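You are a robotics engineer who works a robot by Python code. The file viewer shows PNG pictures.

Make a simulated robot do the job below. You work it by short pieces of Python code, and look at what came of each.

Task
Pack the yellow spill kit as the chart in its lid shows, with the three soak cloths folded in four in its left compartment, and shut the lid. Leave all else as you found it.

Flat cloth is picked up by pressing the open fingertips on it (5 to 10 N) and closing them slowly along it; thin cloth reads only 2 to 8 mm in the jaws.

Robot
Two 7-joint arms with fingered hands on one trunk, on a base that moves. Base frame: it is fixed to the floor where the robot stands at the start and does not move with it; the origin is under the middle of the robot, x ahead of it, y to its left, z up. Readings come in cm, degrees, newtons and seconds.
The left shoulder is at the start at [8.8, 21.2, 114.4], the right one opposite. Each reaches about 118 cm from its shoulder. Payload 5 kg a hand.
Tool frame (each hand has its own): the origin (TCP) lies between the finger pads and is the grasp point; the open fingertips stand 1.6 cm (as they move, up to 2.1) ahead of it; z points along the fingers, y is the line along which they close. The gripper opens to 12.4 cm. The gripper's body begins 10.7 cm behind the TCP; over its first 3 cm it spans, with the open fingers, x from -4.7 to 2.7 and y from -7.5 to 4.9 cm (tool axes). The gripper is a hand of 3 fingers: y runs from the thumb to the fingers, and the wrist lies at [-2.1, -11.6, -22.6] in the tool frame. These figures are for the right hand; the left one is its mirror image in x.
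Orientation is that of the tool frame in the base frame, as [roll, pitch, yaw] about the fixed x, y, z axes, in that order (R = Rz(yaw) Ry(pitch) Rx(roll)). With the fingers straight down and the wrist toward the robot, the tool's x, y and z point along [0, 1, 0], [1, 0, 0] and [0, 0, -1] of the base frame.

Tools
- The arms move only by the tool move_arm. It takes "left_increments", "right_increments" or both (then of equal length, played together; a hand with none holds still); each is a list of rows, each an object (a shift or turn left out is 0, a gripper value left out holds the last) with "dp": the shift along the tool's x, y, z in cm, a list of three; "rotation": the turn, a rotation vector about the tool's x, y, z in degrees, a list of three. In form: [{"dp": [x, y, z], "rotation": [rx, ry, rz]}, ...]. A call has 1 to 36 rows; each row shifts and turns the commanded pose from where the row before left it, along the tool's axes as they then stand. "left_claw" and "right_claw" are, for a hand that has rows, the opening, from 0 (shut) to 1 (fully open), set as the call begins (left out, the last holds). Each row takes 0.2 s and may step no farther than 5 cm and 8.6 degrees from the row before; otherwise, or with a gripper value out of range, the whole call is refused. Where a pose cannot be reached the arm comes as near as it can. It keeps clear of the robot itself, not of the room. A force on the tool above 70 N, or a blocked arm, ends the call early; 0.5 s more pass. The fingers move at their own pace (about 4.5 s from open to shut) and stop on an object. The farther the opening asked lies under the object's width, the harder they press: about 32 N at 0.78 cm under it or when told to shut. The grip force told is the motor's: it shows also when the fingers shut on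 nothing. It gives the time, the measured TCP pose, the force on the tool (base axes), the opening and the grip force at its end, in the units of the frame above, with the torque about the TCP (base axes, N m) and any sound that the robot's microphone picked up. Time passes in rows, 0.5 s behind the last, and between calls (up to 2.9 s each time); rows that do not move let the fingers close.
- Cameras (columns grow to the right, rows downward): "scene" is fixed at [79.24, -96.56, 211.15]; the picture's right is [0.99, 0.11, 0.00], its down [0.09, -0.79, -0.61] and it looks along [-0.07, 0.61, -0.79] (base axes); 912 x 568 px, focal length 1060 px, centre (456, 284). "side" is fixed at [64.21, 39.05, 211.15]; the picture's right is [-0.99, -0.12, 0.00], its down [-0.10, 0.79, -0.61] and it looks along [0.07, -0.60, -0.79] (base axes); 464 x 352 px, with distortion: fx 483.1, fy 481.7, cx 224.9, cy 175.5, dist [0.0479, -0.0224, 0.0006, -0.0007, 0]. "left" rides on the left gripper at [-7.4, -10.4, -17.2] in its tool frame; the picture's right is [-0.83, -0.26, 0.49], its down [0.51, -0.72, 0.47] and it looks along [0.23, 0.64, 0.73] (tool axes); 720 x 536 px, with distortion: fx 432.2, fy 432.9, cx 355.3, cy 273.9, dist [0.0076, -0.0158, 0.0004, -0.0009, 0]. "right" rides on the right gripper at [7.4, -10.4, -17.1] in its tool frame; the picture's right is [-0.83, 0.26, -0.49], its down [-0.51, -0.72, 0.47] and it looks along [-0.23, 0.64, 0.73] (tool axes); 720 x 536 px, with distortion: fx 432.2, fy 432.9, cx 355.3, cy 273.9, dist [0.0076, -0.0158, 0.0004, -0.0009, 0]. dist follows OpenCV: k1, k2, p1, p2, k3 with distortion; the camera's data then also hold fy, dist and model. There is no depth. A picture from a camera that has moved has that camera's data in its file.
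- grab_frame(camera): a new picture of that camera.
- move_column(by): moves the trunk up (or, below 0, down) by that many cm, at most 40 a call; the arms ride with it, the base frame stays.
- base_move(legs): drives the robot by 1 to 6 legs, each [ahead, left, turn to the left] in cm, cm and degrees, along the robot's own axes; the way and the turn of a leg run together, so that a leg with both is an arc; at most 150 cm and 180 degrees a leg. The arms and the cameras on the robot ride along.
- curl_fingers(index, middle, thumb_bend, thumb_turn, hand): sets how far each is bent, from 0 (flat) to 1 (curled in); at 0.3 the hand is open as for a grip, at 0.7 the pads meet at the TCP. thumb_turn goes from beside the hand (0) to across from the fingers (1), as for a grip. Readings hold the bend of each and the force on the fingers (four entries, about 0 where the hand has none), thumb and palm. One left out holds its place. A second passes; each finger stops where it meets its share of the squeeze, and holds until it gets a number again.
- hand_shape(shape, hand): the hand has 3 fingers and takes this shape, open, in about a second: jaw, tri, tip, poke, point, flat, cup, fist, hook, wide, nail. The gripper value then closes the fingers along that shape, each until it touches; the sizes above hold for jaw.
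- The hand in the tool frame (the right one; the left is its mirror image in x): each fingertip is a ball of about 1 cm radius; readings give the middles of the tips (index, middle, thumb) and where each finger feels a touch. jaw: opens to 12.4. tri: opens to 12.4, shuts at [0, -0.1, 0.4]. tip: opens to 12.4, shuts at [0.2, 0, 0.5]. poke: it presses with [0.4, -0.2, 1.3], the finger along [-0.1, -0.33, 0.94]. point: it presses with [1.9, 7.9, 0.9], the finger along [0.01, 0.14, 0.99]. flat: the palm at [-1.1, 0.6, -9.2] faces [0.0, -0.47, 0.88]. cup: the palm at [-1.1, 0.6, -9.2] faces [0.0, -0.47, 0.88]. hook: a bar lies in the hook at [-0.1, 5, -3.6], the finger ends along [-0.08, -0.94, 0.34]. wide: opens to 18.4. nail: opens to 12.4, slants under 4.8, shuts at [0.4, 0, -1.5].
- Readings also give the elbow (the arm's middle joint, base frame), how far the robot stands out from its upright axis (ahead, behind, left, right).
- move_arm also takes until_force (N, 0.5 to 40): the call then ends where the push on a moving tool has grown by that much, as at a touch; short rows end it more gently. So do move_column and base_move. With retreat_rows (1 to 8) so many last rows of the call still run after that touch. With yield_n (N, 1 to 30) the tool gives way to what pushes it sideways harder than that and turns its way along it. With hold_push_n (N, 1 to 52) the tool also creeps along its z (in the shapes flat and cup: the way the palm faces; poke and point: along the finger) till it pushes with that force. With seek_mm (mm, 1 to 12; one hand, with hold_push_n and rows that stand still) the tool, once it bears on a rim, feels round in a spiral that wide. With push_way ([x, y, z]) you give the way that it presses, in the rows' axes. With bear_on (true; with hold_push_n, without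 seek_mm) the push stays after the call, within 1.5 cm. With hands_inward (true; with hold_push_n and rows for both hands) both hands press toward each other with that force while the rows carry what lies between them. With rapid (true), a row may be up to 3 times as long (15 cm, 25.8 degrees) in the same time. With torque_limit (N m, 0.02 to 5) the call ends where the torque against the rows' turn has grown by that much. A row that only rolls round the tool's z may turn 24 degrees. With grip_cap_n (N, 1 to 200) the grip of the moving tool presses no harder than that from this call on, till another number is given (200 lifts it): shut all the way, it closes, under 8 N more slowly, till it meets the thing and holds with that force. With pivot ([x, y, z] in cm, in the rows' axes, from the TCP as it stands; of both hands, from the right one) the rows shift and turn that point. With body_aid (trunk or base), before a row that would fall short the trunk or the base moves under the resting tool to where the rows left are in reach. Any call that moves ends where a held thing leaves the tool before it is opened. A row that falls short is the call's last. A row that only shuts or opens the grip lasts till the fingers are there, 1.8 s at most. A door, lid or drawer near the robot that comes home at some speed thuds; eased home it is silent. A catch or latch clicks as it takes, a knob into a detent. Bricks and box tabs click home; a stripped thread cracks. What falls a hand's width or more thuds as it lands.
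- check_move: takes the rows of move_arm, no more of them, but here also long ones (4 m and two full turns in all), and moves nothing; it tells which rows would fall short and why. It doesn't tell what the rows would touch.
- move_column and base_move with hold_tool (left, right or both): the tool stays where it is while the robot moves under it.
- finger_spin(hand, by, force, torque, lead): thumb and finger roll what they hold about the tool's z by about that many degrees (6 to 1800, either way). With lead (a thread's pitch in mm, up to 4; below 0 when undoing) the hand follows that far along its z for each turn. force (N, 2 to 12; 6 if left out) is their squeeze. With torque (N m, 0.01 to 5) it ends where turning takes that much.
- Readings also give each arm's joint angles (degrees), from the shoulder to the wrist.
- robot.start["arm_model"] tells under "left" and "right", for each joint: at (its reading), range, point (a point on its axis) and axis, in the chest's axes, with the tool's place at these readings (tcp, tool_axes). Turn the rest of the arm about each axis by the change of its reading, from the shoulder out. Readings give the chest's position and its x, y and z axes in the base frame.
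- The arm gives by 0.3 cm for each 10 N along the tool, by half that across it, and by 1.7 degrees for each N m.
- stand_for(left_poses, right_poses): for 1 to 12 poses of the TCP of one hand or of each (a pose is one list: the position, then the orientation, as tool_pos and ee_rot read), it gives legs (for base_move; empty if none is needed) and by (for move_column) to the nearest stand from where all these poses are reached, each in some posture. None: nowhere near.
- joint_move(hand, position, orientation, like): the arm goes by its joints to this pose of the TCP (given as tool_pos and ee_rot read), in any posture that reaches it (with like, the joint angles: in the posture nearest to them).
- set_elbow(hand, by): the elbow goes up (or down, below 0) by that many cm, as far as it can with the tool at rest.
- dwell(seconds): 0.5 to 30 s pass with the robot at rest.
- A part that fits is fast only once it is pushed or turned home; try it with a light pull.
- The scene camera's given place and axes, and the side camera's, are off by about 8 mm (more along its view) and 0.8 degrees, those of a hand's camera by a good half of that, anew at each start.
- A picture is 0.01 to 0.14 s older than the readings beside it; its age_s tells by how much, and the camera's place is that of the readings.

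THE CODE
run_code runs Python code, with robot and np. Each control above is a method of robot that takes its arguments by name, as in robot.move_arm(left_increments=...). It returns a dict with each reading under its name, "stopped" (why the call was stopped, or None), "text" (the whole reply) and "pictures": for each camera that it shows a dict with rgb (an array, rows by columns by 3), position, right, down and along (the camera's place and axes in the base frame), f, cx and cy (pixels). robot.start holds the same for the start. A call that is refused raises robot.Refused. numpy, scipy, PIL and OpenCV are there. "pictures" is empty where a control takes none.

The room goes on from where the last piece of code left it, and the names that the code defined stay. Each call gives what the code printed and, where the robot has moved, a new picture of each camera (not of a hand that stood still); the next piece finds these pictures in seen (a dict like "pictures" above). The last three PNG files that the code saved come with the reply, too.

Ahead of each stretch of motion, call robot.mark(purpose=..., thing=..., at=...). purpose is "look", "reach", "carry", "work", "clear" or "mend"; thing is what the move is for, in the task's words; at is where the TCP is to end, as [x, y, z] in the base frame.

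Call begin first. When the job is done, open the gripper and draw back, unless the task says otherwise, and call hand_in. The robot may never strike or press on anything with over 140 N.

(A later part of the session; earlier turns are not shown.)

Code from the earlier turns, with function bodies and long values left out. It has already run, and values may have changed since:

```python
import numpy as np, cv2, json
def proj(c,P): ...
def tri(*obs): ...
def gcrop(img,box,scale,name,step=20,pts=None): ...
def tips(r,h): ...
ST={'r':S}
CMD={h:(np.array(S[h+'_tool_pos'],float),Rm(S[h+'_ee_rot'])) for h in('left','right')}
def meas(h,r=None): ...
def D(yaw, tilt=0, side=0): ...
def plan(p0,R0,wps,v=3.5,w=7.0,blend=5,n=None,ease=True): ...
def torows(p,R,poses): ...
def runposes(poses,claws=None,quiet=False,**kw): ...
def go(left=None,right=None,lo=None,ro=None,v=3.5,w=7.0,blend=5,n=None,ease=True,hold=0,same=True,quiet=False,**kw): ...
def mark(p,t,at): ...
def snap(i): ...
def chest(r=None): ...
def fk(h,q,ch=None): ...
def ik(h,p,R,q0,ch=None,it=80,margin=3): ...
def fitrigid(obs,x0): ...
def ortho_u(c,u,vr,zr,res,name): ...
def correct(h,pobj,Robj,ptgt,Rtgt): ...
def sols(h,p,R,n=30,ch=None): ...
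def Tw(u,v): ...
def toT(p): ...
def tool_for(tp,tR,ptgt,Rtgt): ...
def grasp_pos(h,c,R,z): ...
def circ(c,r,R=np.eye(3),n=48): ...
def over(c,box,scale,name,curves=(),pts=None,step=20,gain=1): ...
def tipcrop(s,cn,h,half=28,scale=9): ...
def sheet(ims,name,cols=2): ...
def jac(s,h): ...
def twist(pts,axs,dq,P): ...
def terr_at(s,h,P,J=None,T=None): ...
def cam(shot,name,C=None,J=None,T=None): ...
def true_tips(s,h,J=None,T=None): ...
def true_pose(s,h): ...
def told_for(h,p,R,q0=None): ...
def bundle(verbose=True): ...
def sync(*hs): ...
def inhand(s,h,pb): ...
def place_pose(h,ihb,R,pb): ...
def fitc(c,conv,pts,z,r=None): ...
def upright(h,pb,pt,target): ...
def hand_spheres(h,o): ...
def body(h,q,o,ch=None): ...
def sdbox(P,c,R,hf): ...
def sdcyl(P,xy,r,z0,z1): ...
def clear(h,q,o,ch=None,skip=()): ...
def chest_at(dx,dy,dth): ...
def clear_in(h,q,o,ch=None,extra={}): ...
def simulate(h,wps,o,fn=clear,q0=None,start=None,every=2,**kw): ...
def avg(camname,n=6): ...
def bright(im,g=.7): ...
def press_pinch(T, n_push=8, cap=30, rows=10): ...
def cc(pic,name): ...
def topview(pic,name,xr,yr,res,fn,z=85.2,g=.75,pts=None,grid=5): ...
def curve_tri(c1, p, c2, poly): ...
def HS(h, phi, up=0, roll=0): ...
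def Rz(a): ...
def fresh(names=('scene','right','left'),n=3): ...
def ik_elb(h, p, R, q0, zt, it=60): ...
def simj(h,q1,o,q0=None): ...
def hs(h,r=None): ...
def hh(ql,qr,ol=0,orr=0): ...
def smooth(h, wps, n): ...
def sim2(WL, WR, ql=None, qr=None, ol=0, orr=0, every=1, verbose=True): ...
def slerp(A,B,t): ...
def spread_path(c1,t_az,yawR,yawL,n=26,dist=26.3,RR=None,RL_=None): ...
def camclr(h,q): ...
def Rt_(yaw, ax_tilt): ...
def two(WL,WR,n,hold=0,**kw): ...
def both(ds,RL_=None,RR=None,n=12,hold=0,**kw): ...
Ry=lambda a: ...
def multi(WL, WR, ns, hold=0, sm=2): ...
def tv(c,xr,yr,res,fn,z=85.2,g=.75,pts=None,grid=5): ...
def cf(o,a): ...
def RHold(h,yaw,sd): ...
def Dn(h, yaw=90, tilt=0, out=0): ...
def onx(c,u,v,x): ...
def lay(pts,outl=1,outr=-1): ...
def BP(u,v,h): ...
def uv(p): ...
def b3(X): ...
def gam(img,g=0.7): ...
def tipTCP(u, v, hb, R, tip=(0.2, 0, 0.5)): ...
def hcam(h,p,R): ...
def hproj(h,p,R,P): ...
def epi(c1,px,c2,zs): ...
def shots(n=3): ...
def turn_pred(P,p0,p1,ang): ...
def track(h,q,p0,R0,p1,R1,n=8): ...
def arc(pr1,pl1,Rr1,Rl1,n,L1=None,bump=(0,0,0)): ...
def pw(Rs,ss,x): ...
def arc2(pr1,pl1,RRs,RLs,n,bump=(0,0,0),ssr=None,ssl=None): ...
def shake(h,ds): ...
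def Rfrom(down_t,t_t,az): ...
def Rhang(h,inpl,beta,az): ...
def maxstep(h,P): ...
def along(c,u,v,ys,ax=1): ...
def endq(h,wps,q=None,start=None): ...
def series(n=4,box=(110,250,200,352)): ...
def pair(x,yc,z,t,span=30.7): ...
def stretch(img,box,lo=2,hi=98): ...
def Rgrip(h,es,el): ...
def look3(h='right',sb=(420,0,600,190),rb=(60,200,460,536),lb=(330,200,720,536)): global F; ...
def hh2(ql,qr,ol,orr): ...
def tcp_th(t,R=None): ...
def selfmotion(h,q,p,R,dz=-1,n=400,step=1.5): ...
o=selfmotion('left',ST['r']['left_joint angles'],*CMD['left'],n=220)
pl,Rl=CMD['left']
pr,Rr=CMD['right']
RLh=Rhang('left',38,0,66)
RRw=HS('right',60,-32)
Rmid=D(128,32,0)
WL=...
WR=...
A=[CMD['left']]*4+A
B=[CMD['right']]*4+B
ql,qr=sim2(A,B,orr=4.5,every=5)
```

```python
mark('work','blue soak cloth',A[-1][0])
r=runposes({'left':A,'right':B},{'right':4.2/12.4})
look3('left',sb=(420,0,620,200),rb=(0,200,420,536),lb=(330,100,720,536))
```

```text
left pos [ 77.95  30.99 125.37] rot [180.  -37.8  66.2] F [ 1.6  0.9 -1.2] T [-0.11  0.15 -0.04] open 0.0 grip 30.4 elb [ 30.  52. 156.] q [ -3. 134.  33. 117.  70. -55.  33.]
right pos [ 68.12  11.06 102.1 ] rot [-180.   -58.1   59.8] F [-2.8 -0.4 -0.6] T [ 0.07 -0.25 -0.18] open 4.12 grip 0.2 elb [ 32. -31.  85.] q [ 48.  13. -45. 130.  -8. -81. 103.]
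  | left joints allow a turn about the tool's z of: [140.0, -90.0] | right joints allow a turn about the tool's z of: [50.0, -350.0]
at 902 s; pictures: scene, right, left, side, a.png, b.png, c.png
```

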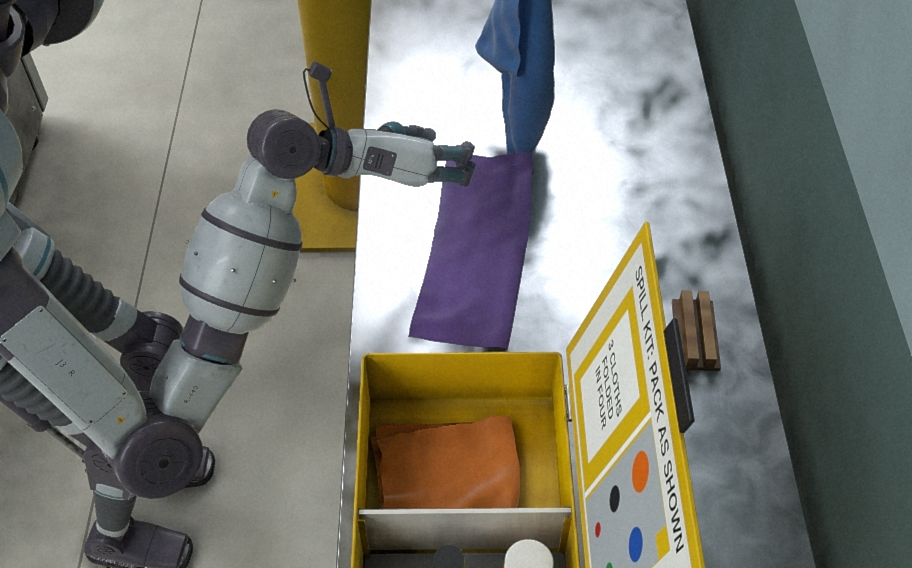

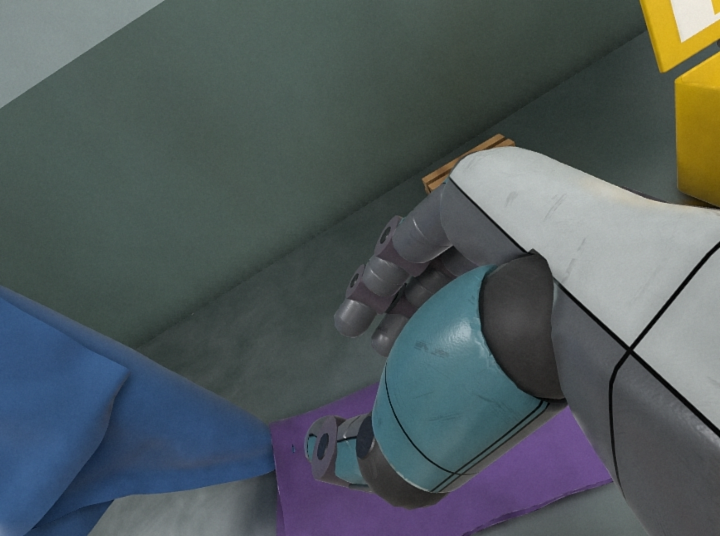

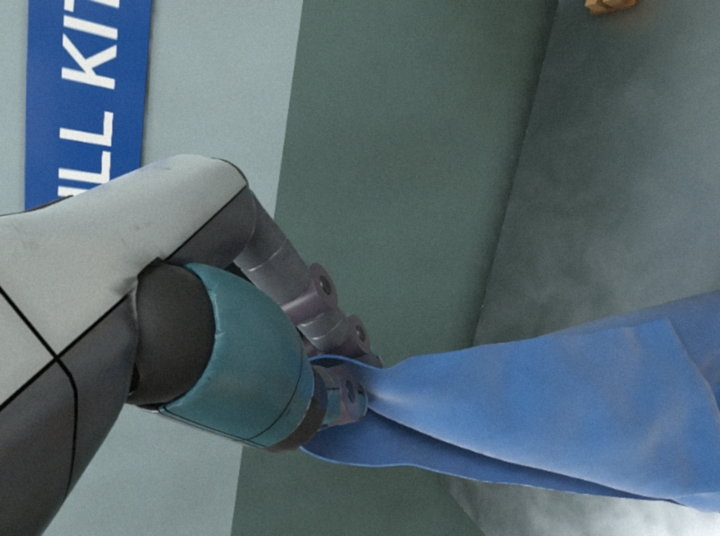

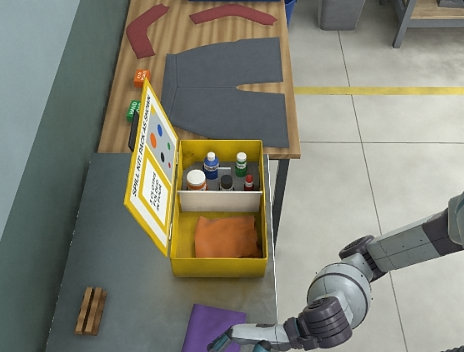

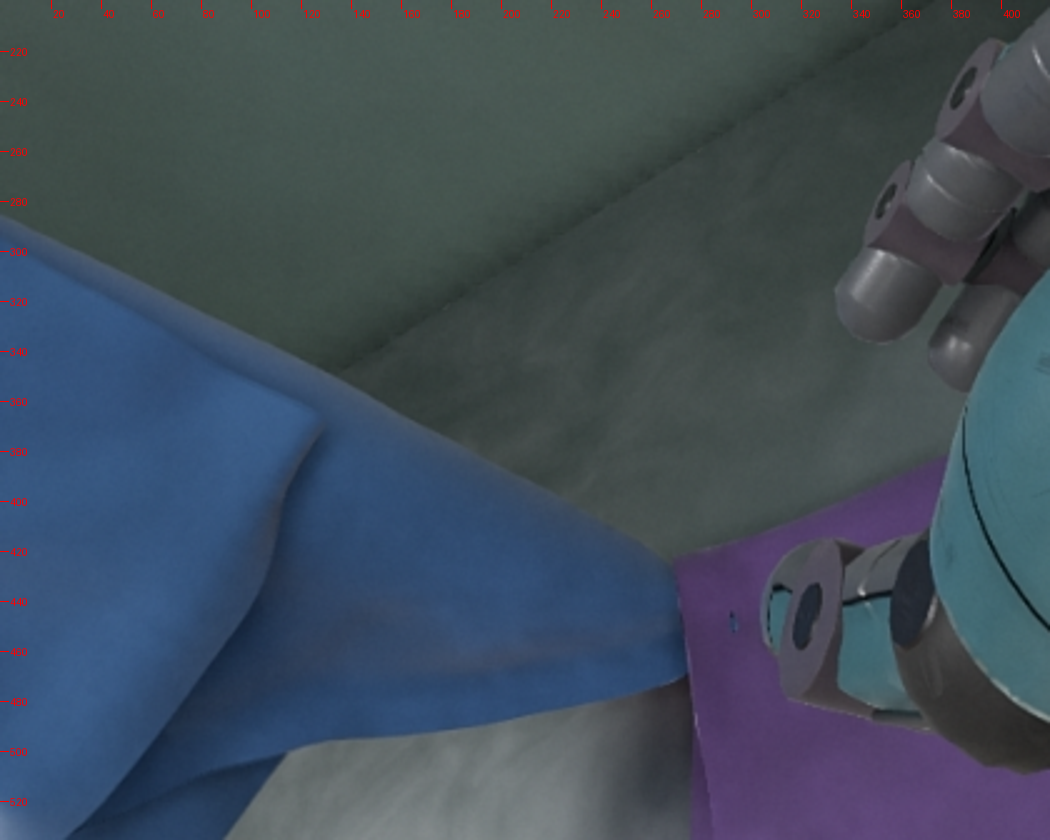

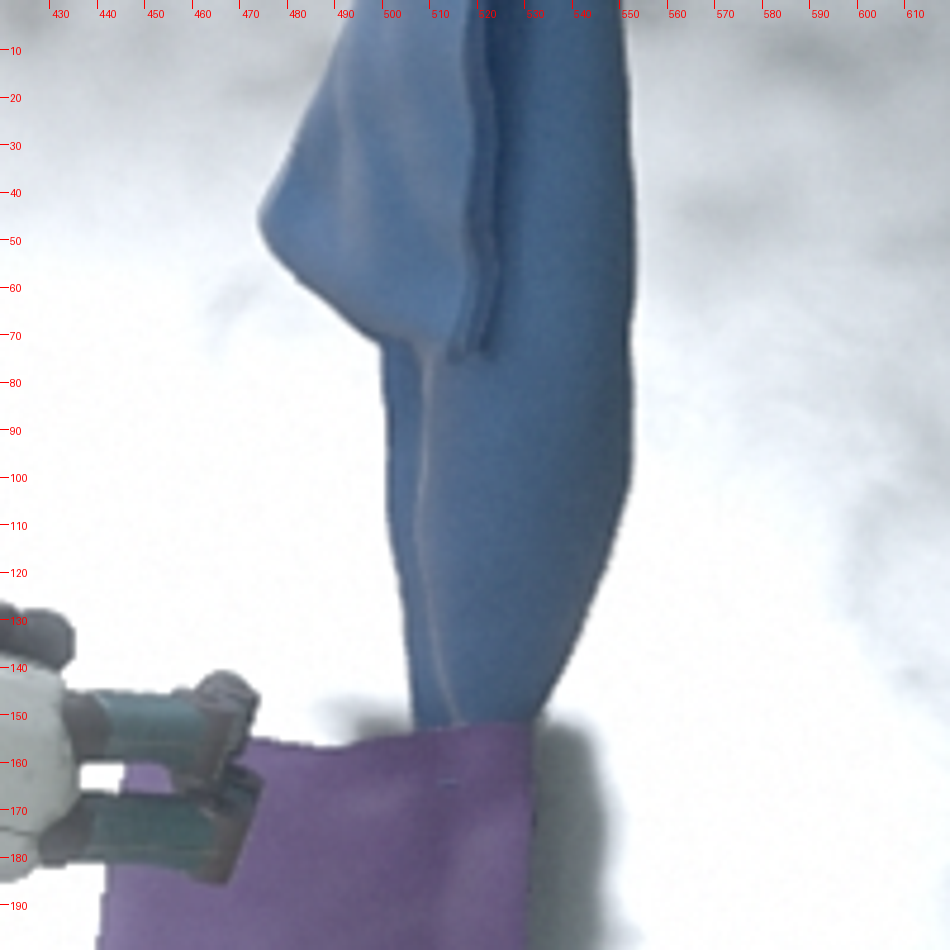

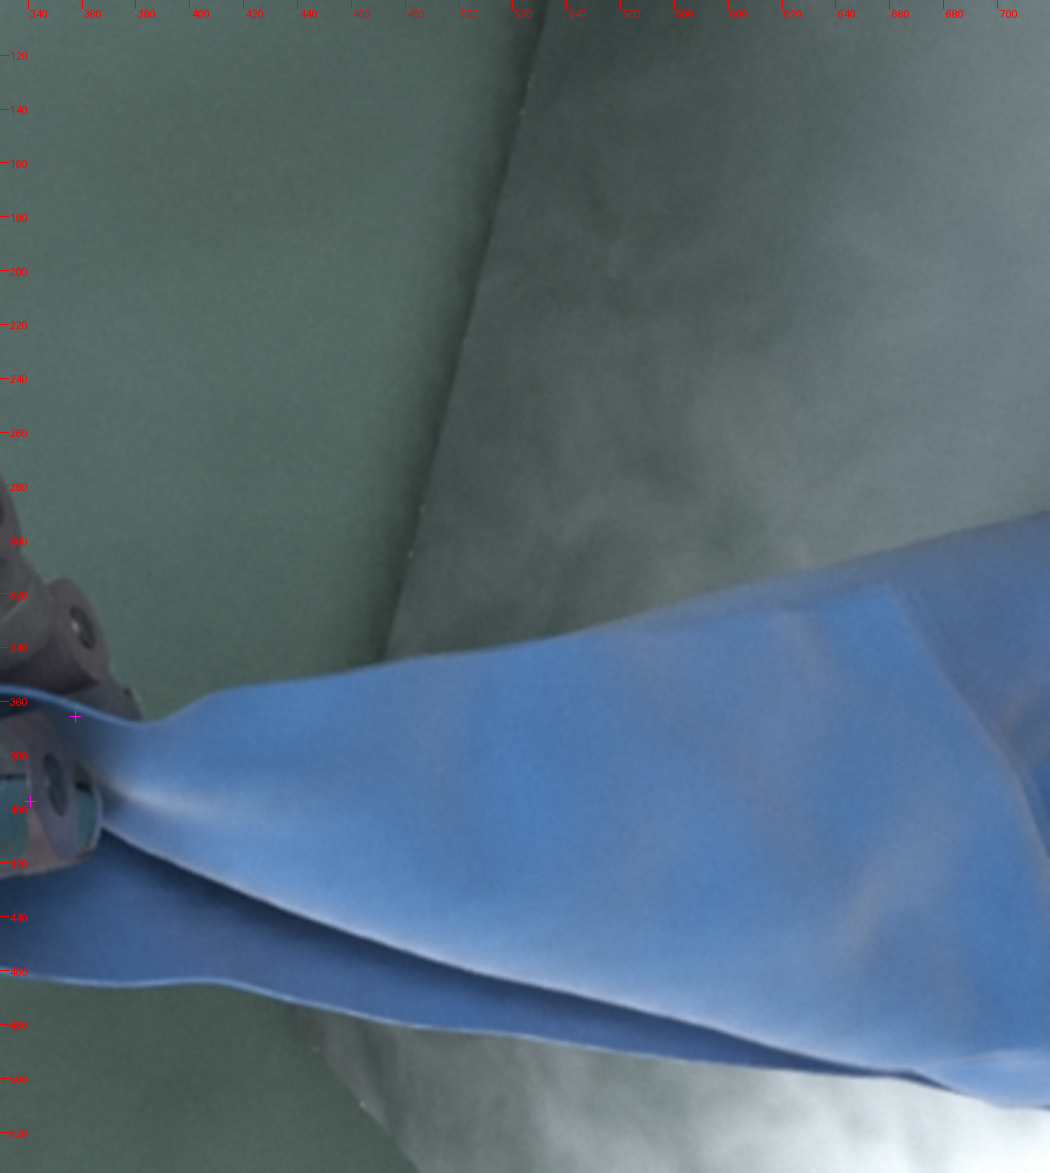

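```python
F=shots(5);S,R2,L2=F['scene'],F['right'],F['left']
pl=meas('left',ST['r'])[0]
c,e=tri((S,518,74),(R2,127,370),(L2,660,315));print(c,e,np.linalg.norm(c-pl))
for p in [(108,410),(103,440),(70,485),(35,528)]: print(p,curve_tri(R2,p,S,[(518,74),(500,72),(485,60),(474,46),(480,30)]))
for p in [(112,500),(180,490),(270,470)]: print('low',p,curve_tri(R2,p,S,[(500,72),(501,110),(505,135),(507,152)]))
for p in [(0,287),(100,335),(200,385),(268,425)]: print('far',p,curve_tri(R2,p,S,[(552,0),(554,50),(553,100),(545,128),(533,151)]))
gcrop(stretch(R2['rgb'],(0,330,200,490),1,99),(0,270,320,536),3.4,'a.png')
gcrop(stretch(L2['rgb'],(450,350,720,470),1,99),(290,270,720,536),2.6,'b.png')
```

```text
[ 77.49  26.94 102.68] [0.1, 0.12, 0.04] 23.05320368191805
(108, 410) (array([ 74.56,  27.57, 102.53]), 0.0)
(103, 440) (array([ 74.48,  29.75, 100.63]), 0.01)
(70, 485) (array([ 72.56,  32.13, 100.23]), 0.0)
(35, 528) (array([71.02, 34.72, 99.81]), 0.01)
low (112, 500) (array([74.52, 34.27, 95.05]), 0.06)
low (180, 490) (array([74.99, 30.73, 92.07]), 0.0)
low (270, 470) (array([76.48, 25.53, 87.32]), 0.05)
far (0, 287) (array([ 81.97,  31.38, 110.35]), 0.06)
far (100, 335) (array([ 82.73,  30.21, 103.25]), 0.04)
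far (200, 385) (array([82.79, 28.12, 94.16]), 0.05)
far (268, 425) (array([80.64, 25.28, 88.01]), 0.2)
at 902 s; pictures: a.png, b.png
```

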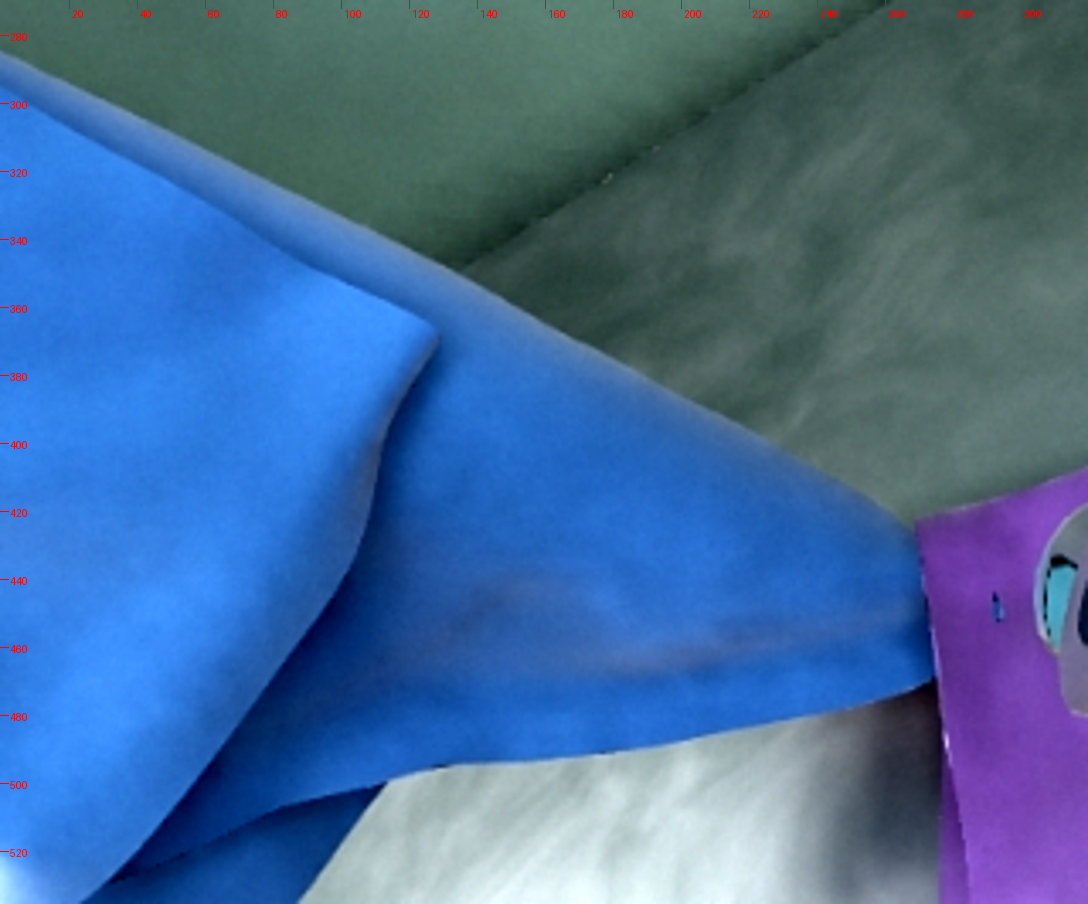

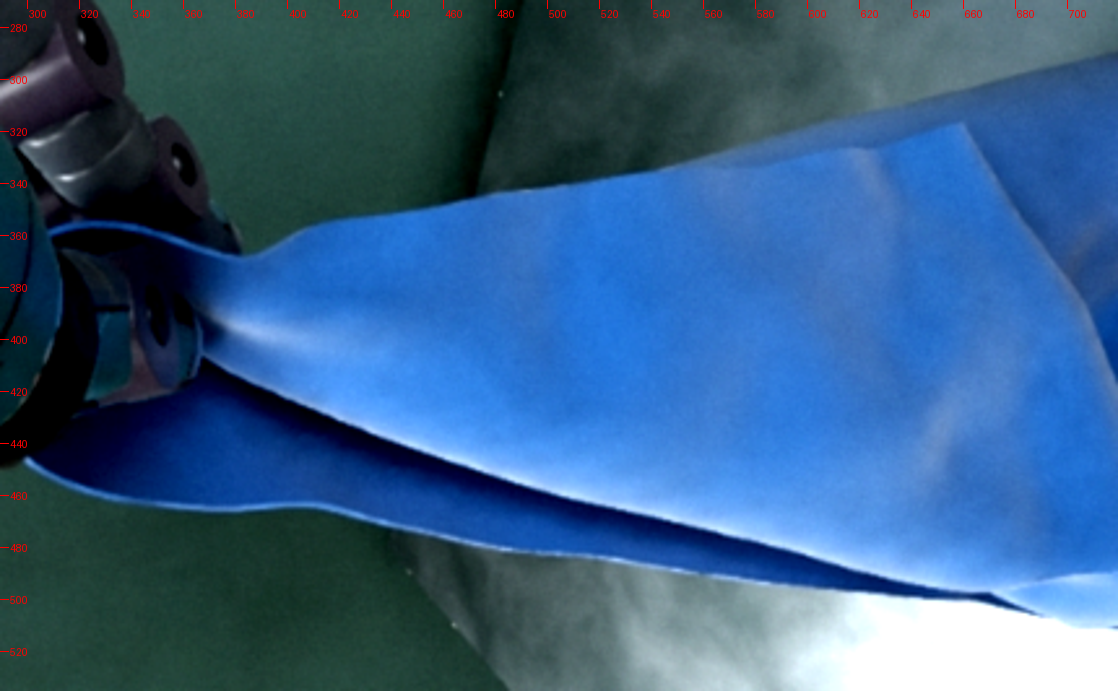

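```python
pl,Rl=CMD['left'];pr,Rr=CMD['right']
p1=np.array([74,30,124.9]);RLh=Rhang('left',33,0,0)
RRw=HS('right',78,-20);pr1=np.array([71,13,106.])
A,B=two([(p1,RLh)],[(pr1,RRw)],14)
print(maxstep('left',A),maxstep('right',B))
sim2(A,B,orr=4.2,every=5)
print(robot.check_move(left_increments=torows(*CMD['left'],A),right_increments=torows(*CMD['right'],B))['text'].split('\n')[0])
print(hproj('right',pr1,RRw,[[71,26,102],[72,28,112],[71,36,100]]))
```

```text
(np.float64(0.49), np.float64(7.77)) (np.float64(0.63), np.float64(2.54))
0 L [ 78.  31. 125.] [ -3. 134.  33. 117.  70. -54.  32.] [ 30.  52. 156.] R [ 68.  11. 102.] [ 48.  13. -45. 130.  -7. -80. 103.] [ 32. -32.  85.] hh 18.8
5 L [ 76.  31. 125.] [  1. 123.  32. 118.  83. -40.  -1.] [ 25.  58. 151.] R [ 69.  12. 104.] [ 49.  15. -43. 129.   1. -72. 102.] [ 33. -34.  85.] hh 24.1
10 L [ 74.  30. 125.] [ -8. 112.  44. 111. 123. -45. -65.] [ 24.  63. 142.] R [ 71.  13. 106.] [ 51.  19. -41. 125.  14. -59.  98.] [ 34. -36.  87.] hh 22.1
13 L [ 74.  30. 125.] [-11. 111.  47. 108. 130. -49. -75.] [ 25.  63. 141.] R [ 71.  13. 106.] [ 52.  19. -40. 124.  17. -56.  98.] [ 35. -37.  87.] hh 21.6
{'Rbox': (7.9, 13), 'ikL': (-0.0, 0), 'ikR': (-0.0, 0)}
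every row is in reach
[[246. 458.]
 [106. 375.]
 [180. 496.]]
at 902 s; pictures: scene, side
```

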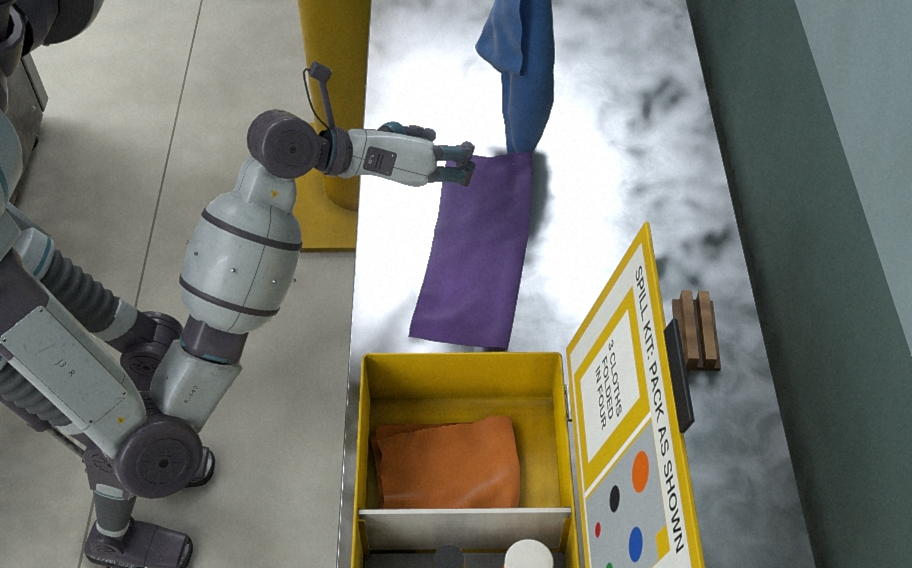

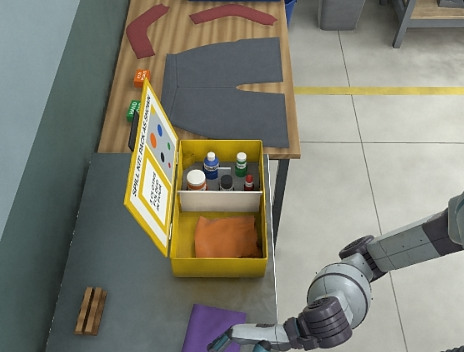

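```python
mark('work','blue soak cloth',p1)
r=runposes({'left':A,'right':B})
F=shots(3);F=shots(3)
gcrop(stretch(F['right']['rgb'],(60,380,250,500),1,99),(0,270,400,536),2.7,'a.png')
gcrop(gam(F['scene']['rgb']),(420,0,600,180),5.3,'b.png',step=10)
gcrop(stretch(F['left']['rgb'],(450,350,720,470),1,99),(290,230,720,536),2.6,'c.png')
```

```text
left pos [ 73.97  30.   124.86] rot [-179.9  -32.7   -0.2] F [ 0.9  1.1 -1.1] T [-0.22  0.09 -0.14] open 0.0 grip 29.5 elb [ 25.  63. 142.] q [-11. 111.  47. 108. 130. -49. -76.]
right pos [ 71.04  12.94 106.08] rot [179.1 -69.8  78.6] F [-2.9 -0.7 -0.3] T [ 0.06 -0.12 -0.31] open 4.12 grip 0.0 elb [ 35. -37.  87.] q [ 52.  19. -41. 124.  16. -56.  98.]
  | left joints allow a turn about the tool's z of: [140.0, -40.0] | right joints allow a turn about the tool's z of: [100.0, -340.0]
at 906 s; pictures: scene, right, left, side, a.png, b.png, c.png
```

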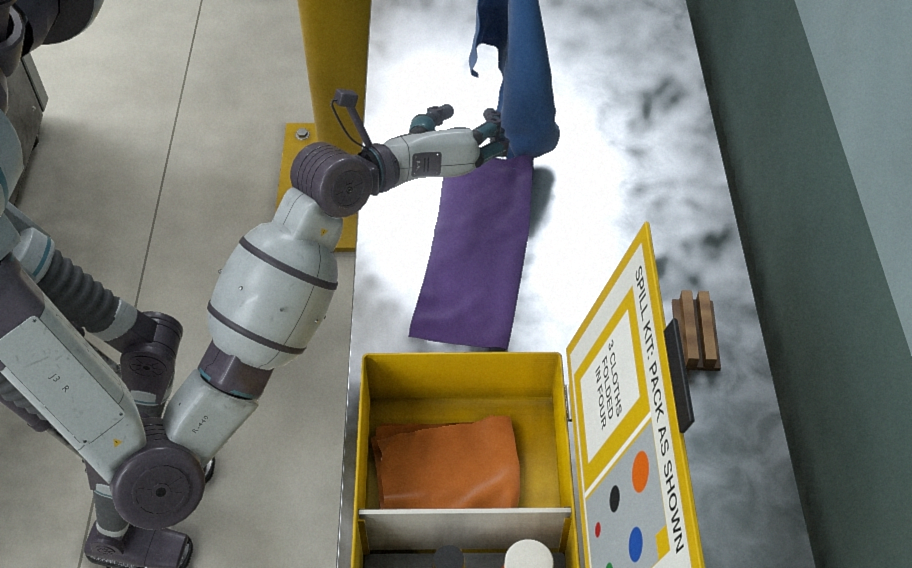

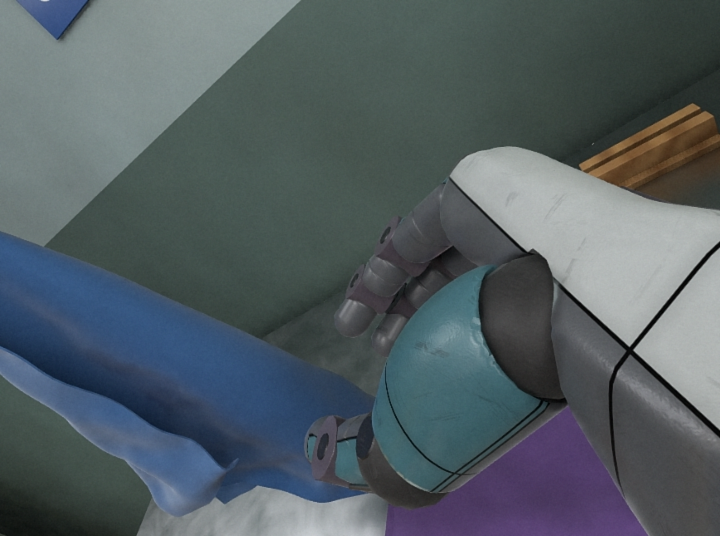

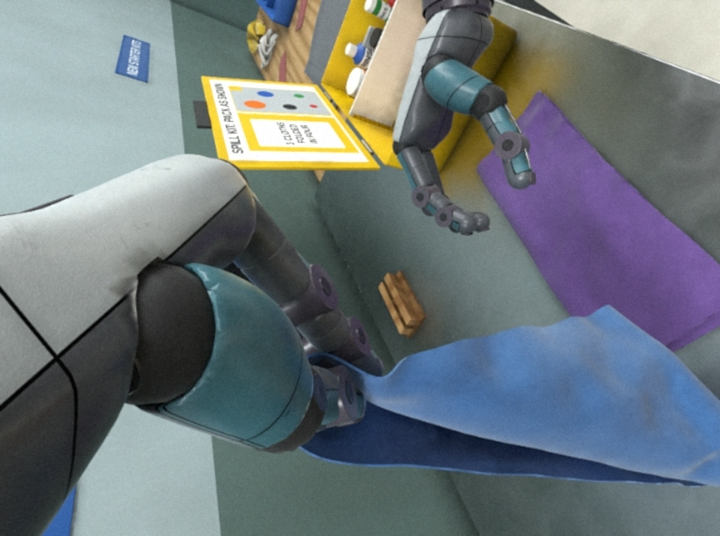

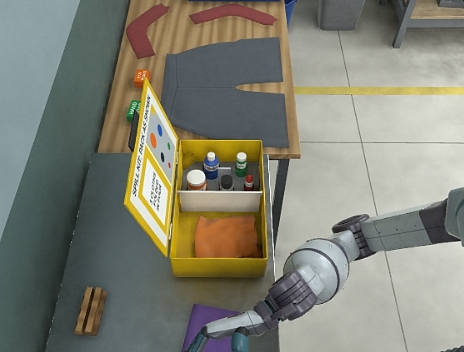

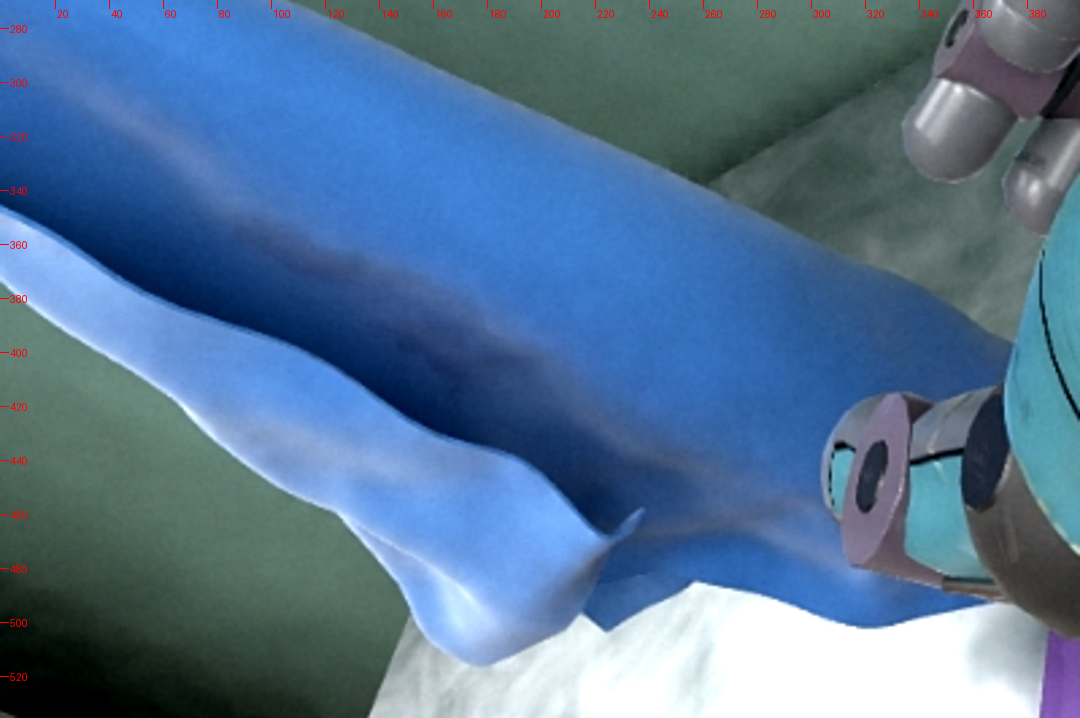

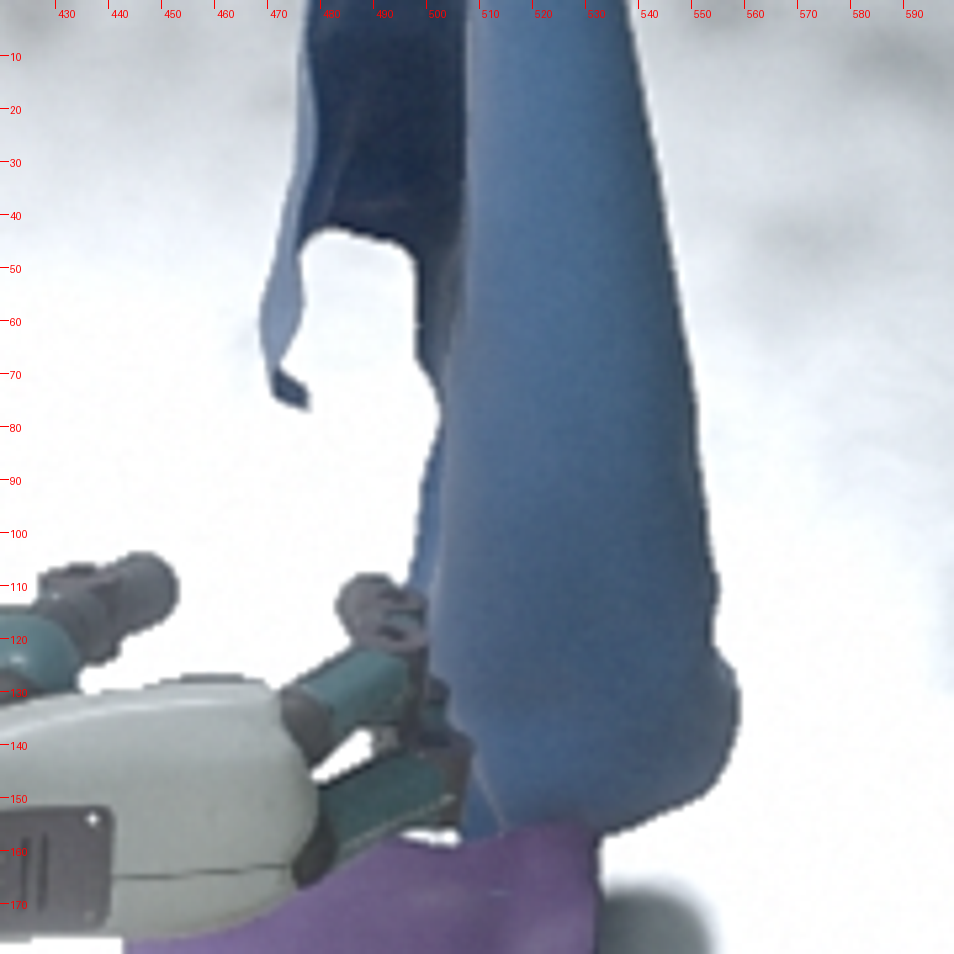

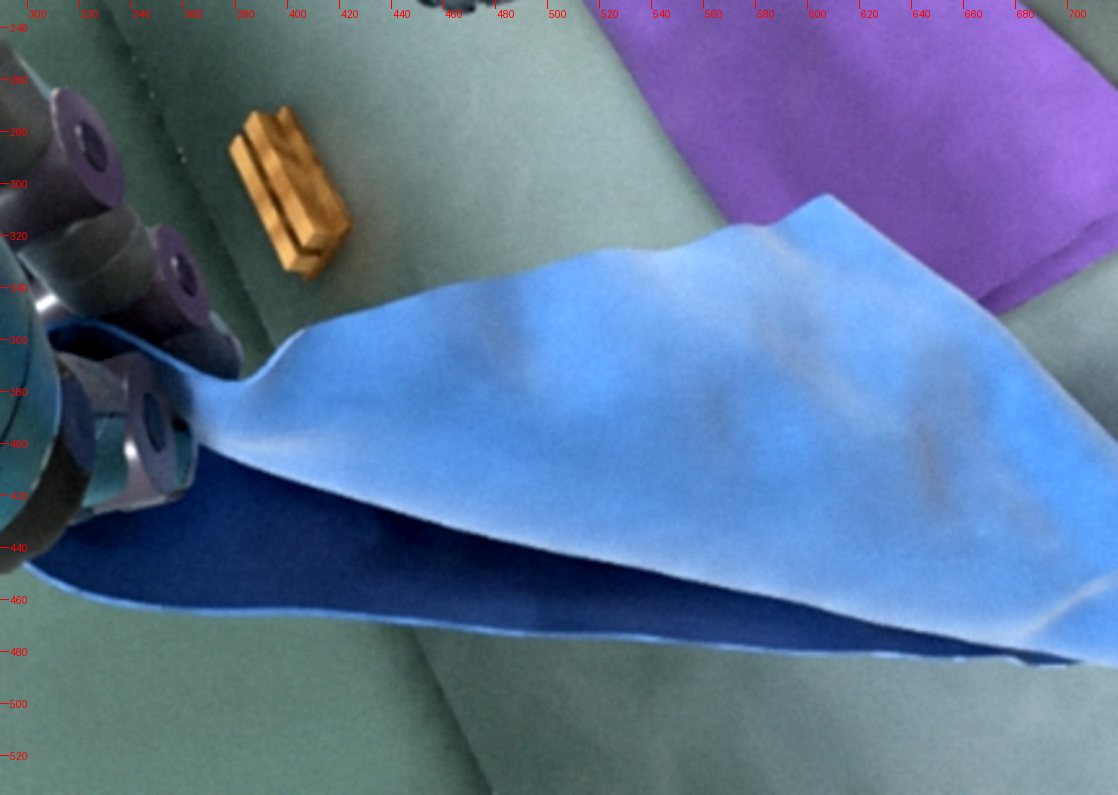

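```python
S,R2,L2=F['scene'],F['right'],F['left']
c,e=tri((S,478,76),(R2,238,459),(L2,608,305));print(c,e,np.linalg.norm(c-meas('left',ST['r'])[0]))
le=[(608,305),(590,316),(570,316),(545,326),(520,326),(480,338),(440,343),(405,357)]
for p in [(225,468),(205,453),(190,440),(160,430),(130,413),(100,396),(50,377),(0,346)]: print('edge',p,curve_tri(R2,p,L2,le))
lb=[(608,305),(640,328),(670,349),(700,380),(719,400)]
for p in [(222,478),(213,498),(195,510),(175,516)]: print('bot',p,curve_tri(R2,p,L2,lb))
```

```text
[ 71.06  25.85 102.57] [0.42, 0.23, 0.61] 22.85901791416246
edge (225, 468) (array([ 70.51,  26.06, 103.14]), 0.0)
edge (205, 453) (array([ 70.92,  26.54, 104.59]), 0.0)
edge (190, 440) (array([ 71.18,  26.61, 105.87]), 0.01)
edge (160, 430) (array([ 70.98,  26.99, 107.75]), 0.01)
edge (130, 413) (array([ 71.18,  27.52, 109.66]), 0.02)
edge (100, 396) (array([ 71.32,  27.86, 111.55]), 0.02)
edge (50, 377) (array([ 71.09,  28.38, 114.21]), 0.02)
edge (0, 346) (array([ 71.48,  29.  , 117.04]), 0.01)
bot (222, 478) (array([ 70.17,  26.63, 102.75]), 0.01)
bot (213, 498) (array([ 69.91,  29.13, 101.29]), 0.0)
bot (195, 510) (array([ 69.65,  31.42, 100.9 ]), 0.01)
bot (175, 516) (array([ 69.5 ,  33.49, 101.02]), 0.0)
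at 906 s; pictures: none, as the robot has not moved
```

```python
RR=HS('right',93,-15);cp=np.array([70.5,29.2,104.7]);g=cp-RR[:,2]*.45
W=[(g-RR[:,2]*7,RR),(g,RR)]
q=simulate('right',W,3.8);print(hh(np.array(ST['r']['left_joint angles']),q,0,3.8),camclr('right',q))
q=simulate('right',[(g-RR[:,2]*7,HS('right',85,-17)),(g,HS('right',85,-17))],3.8)
```

```text
{'box': (5.4, [71.0, 22.0, 106.0]), 'ik': (np.float64(-0.0), [71.0, 14.0, 106.0])} q [ 59.   9. -50. 108.  26. -43.  90.] elb [ 40. -28.  89.]
15.6 10.5
{'ik': (np.float64(-0.0), [71.0, 14.0, 106.0])} q [ 55.   5. -48. 111.  12. -50.  96.] elb [ 38. -25.  87.]
at 906 s; pictures: none, as the robot has not moved
```

```python
RR=HS('right',92,-15);g=cp-RR[:,2]*.45
W=[(g-RR[:,2]*7,RR),(g,RR)]
mark('reach','blue soak cloth',g)
r=go(right=W,v=2)
F=shots(3);tp=tips(r,'right');print(tp)
gcrop(stretch(F['right']['rgb'],(200,380,300,480),1,99),(160,270,440,536),3.7,'a.png',pts=proj(F['right'],tp))
gcrop(gam(F['scene']['rgb']),(420,0,560,140),6.8,'b.png',step=10,pts=proj(F['scene'],tp))
gcrop(F['left']['rgb'],(480,220,720,460),4,'c.png',pts=proj(F['left'],tp))
```

```text
right pos [ 70.63  28.77 104.87] rot [179.3 -74.8  92.5] F [-2.1 -1.   0.1] T [-0.03 -0.01 -0.29] open 4.12 grip 0.0 elb [ 39. -28.  89.] q [ 58.   8. -49. 108.  24. -44.  90.]
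  | right joints allow a turn about the tool's z of: [120.0, -340.0]
[[ 73.62  29.56 105.47]
 [ 73.72  28.95 103.18]
 [ 67.44  28.97 104.73]]
at 909 s; pictures: scene, right, side, a.png, b.png, c.png
```

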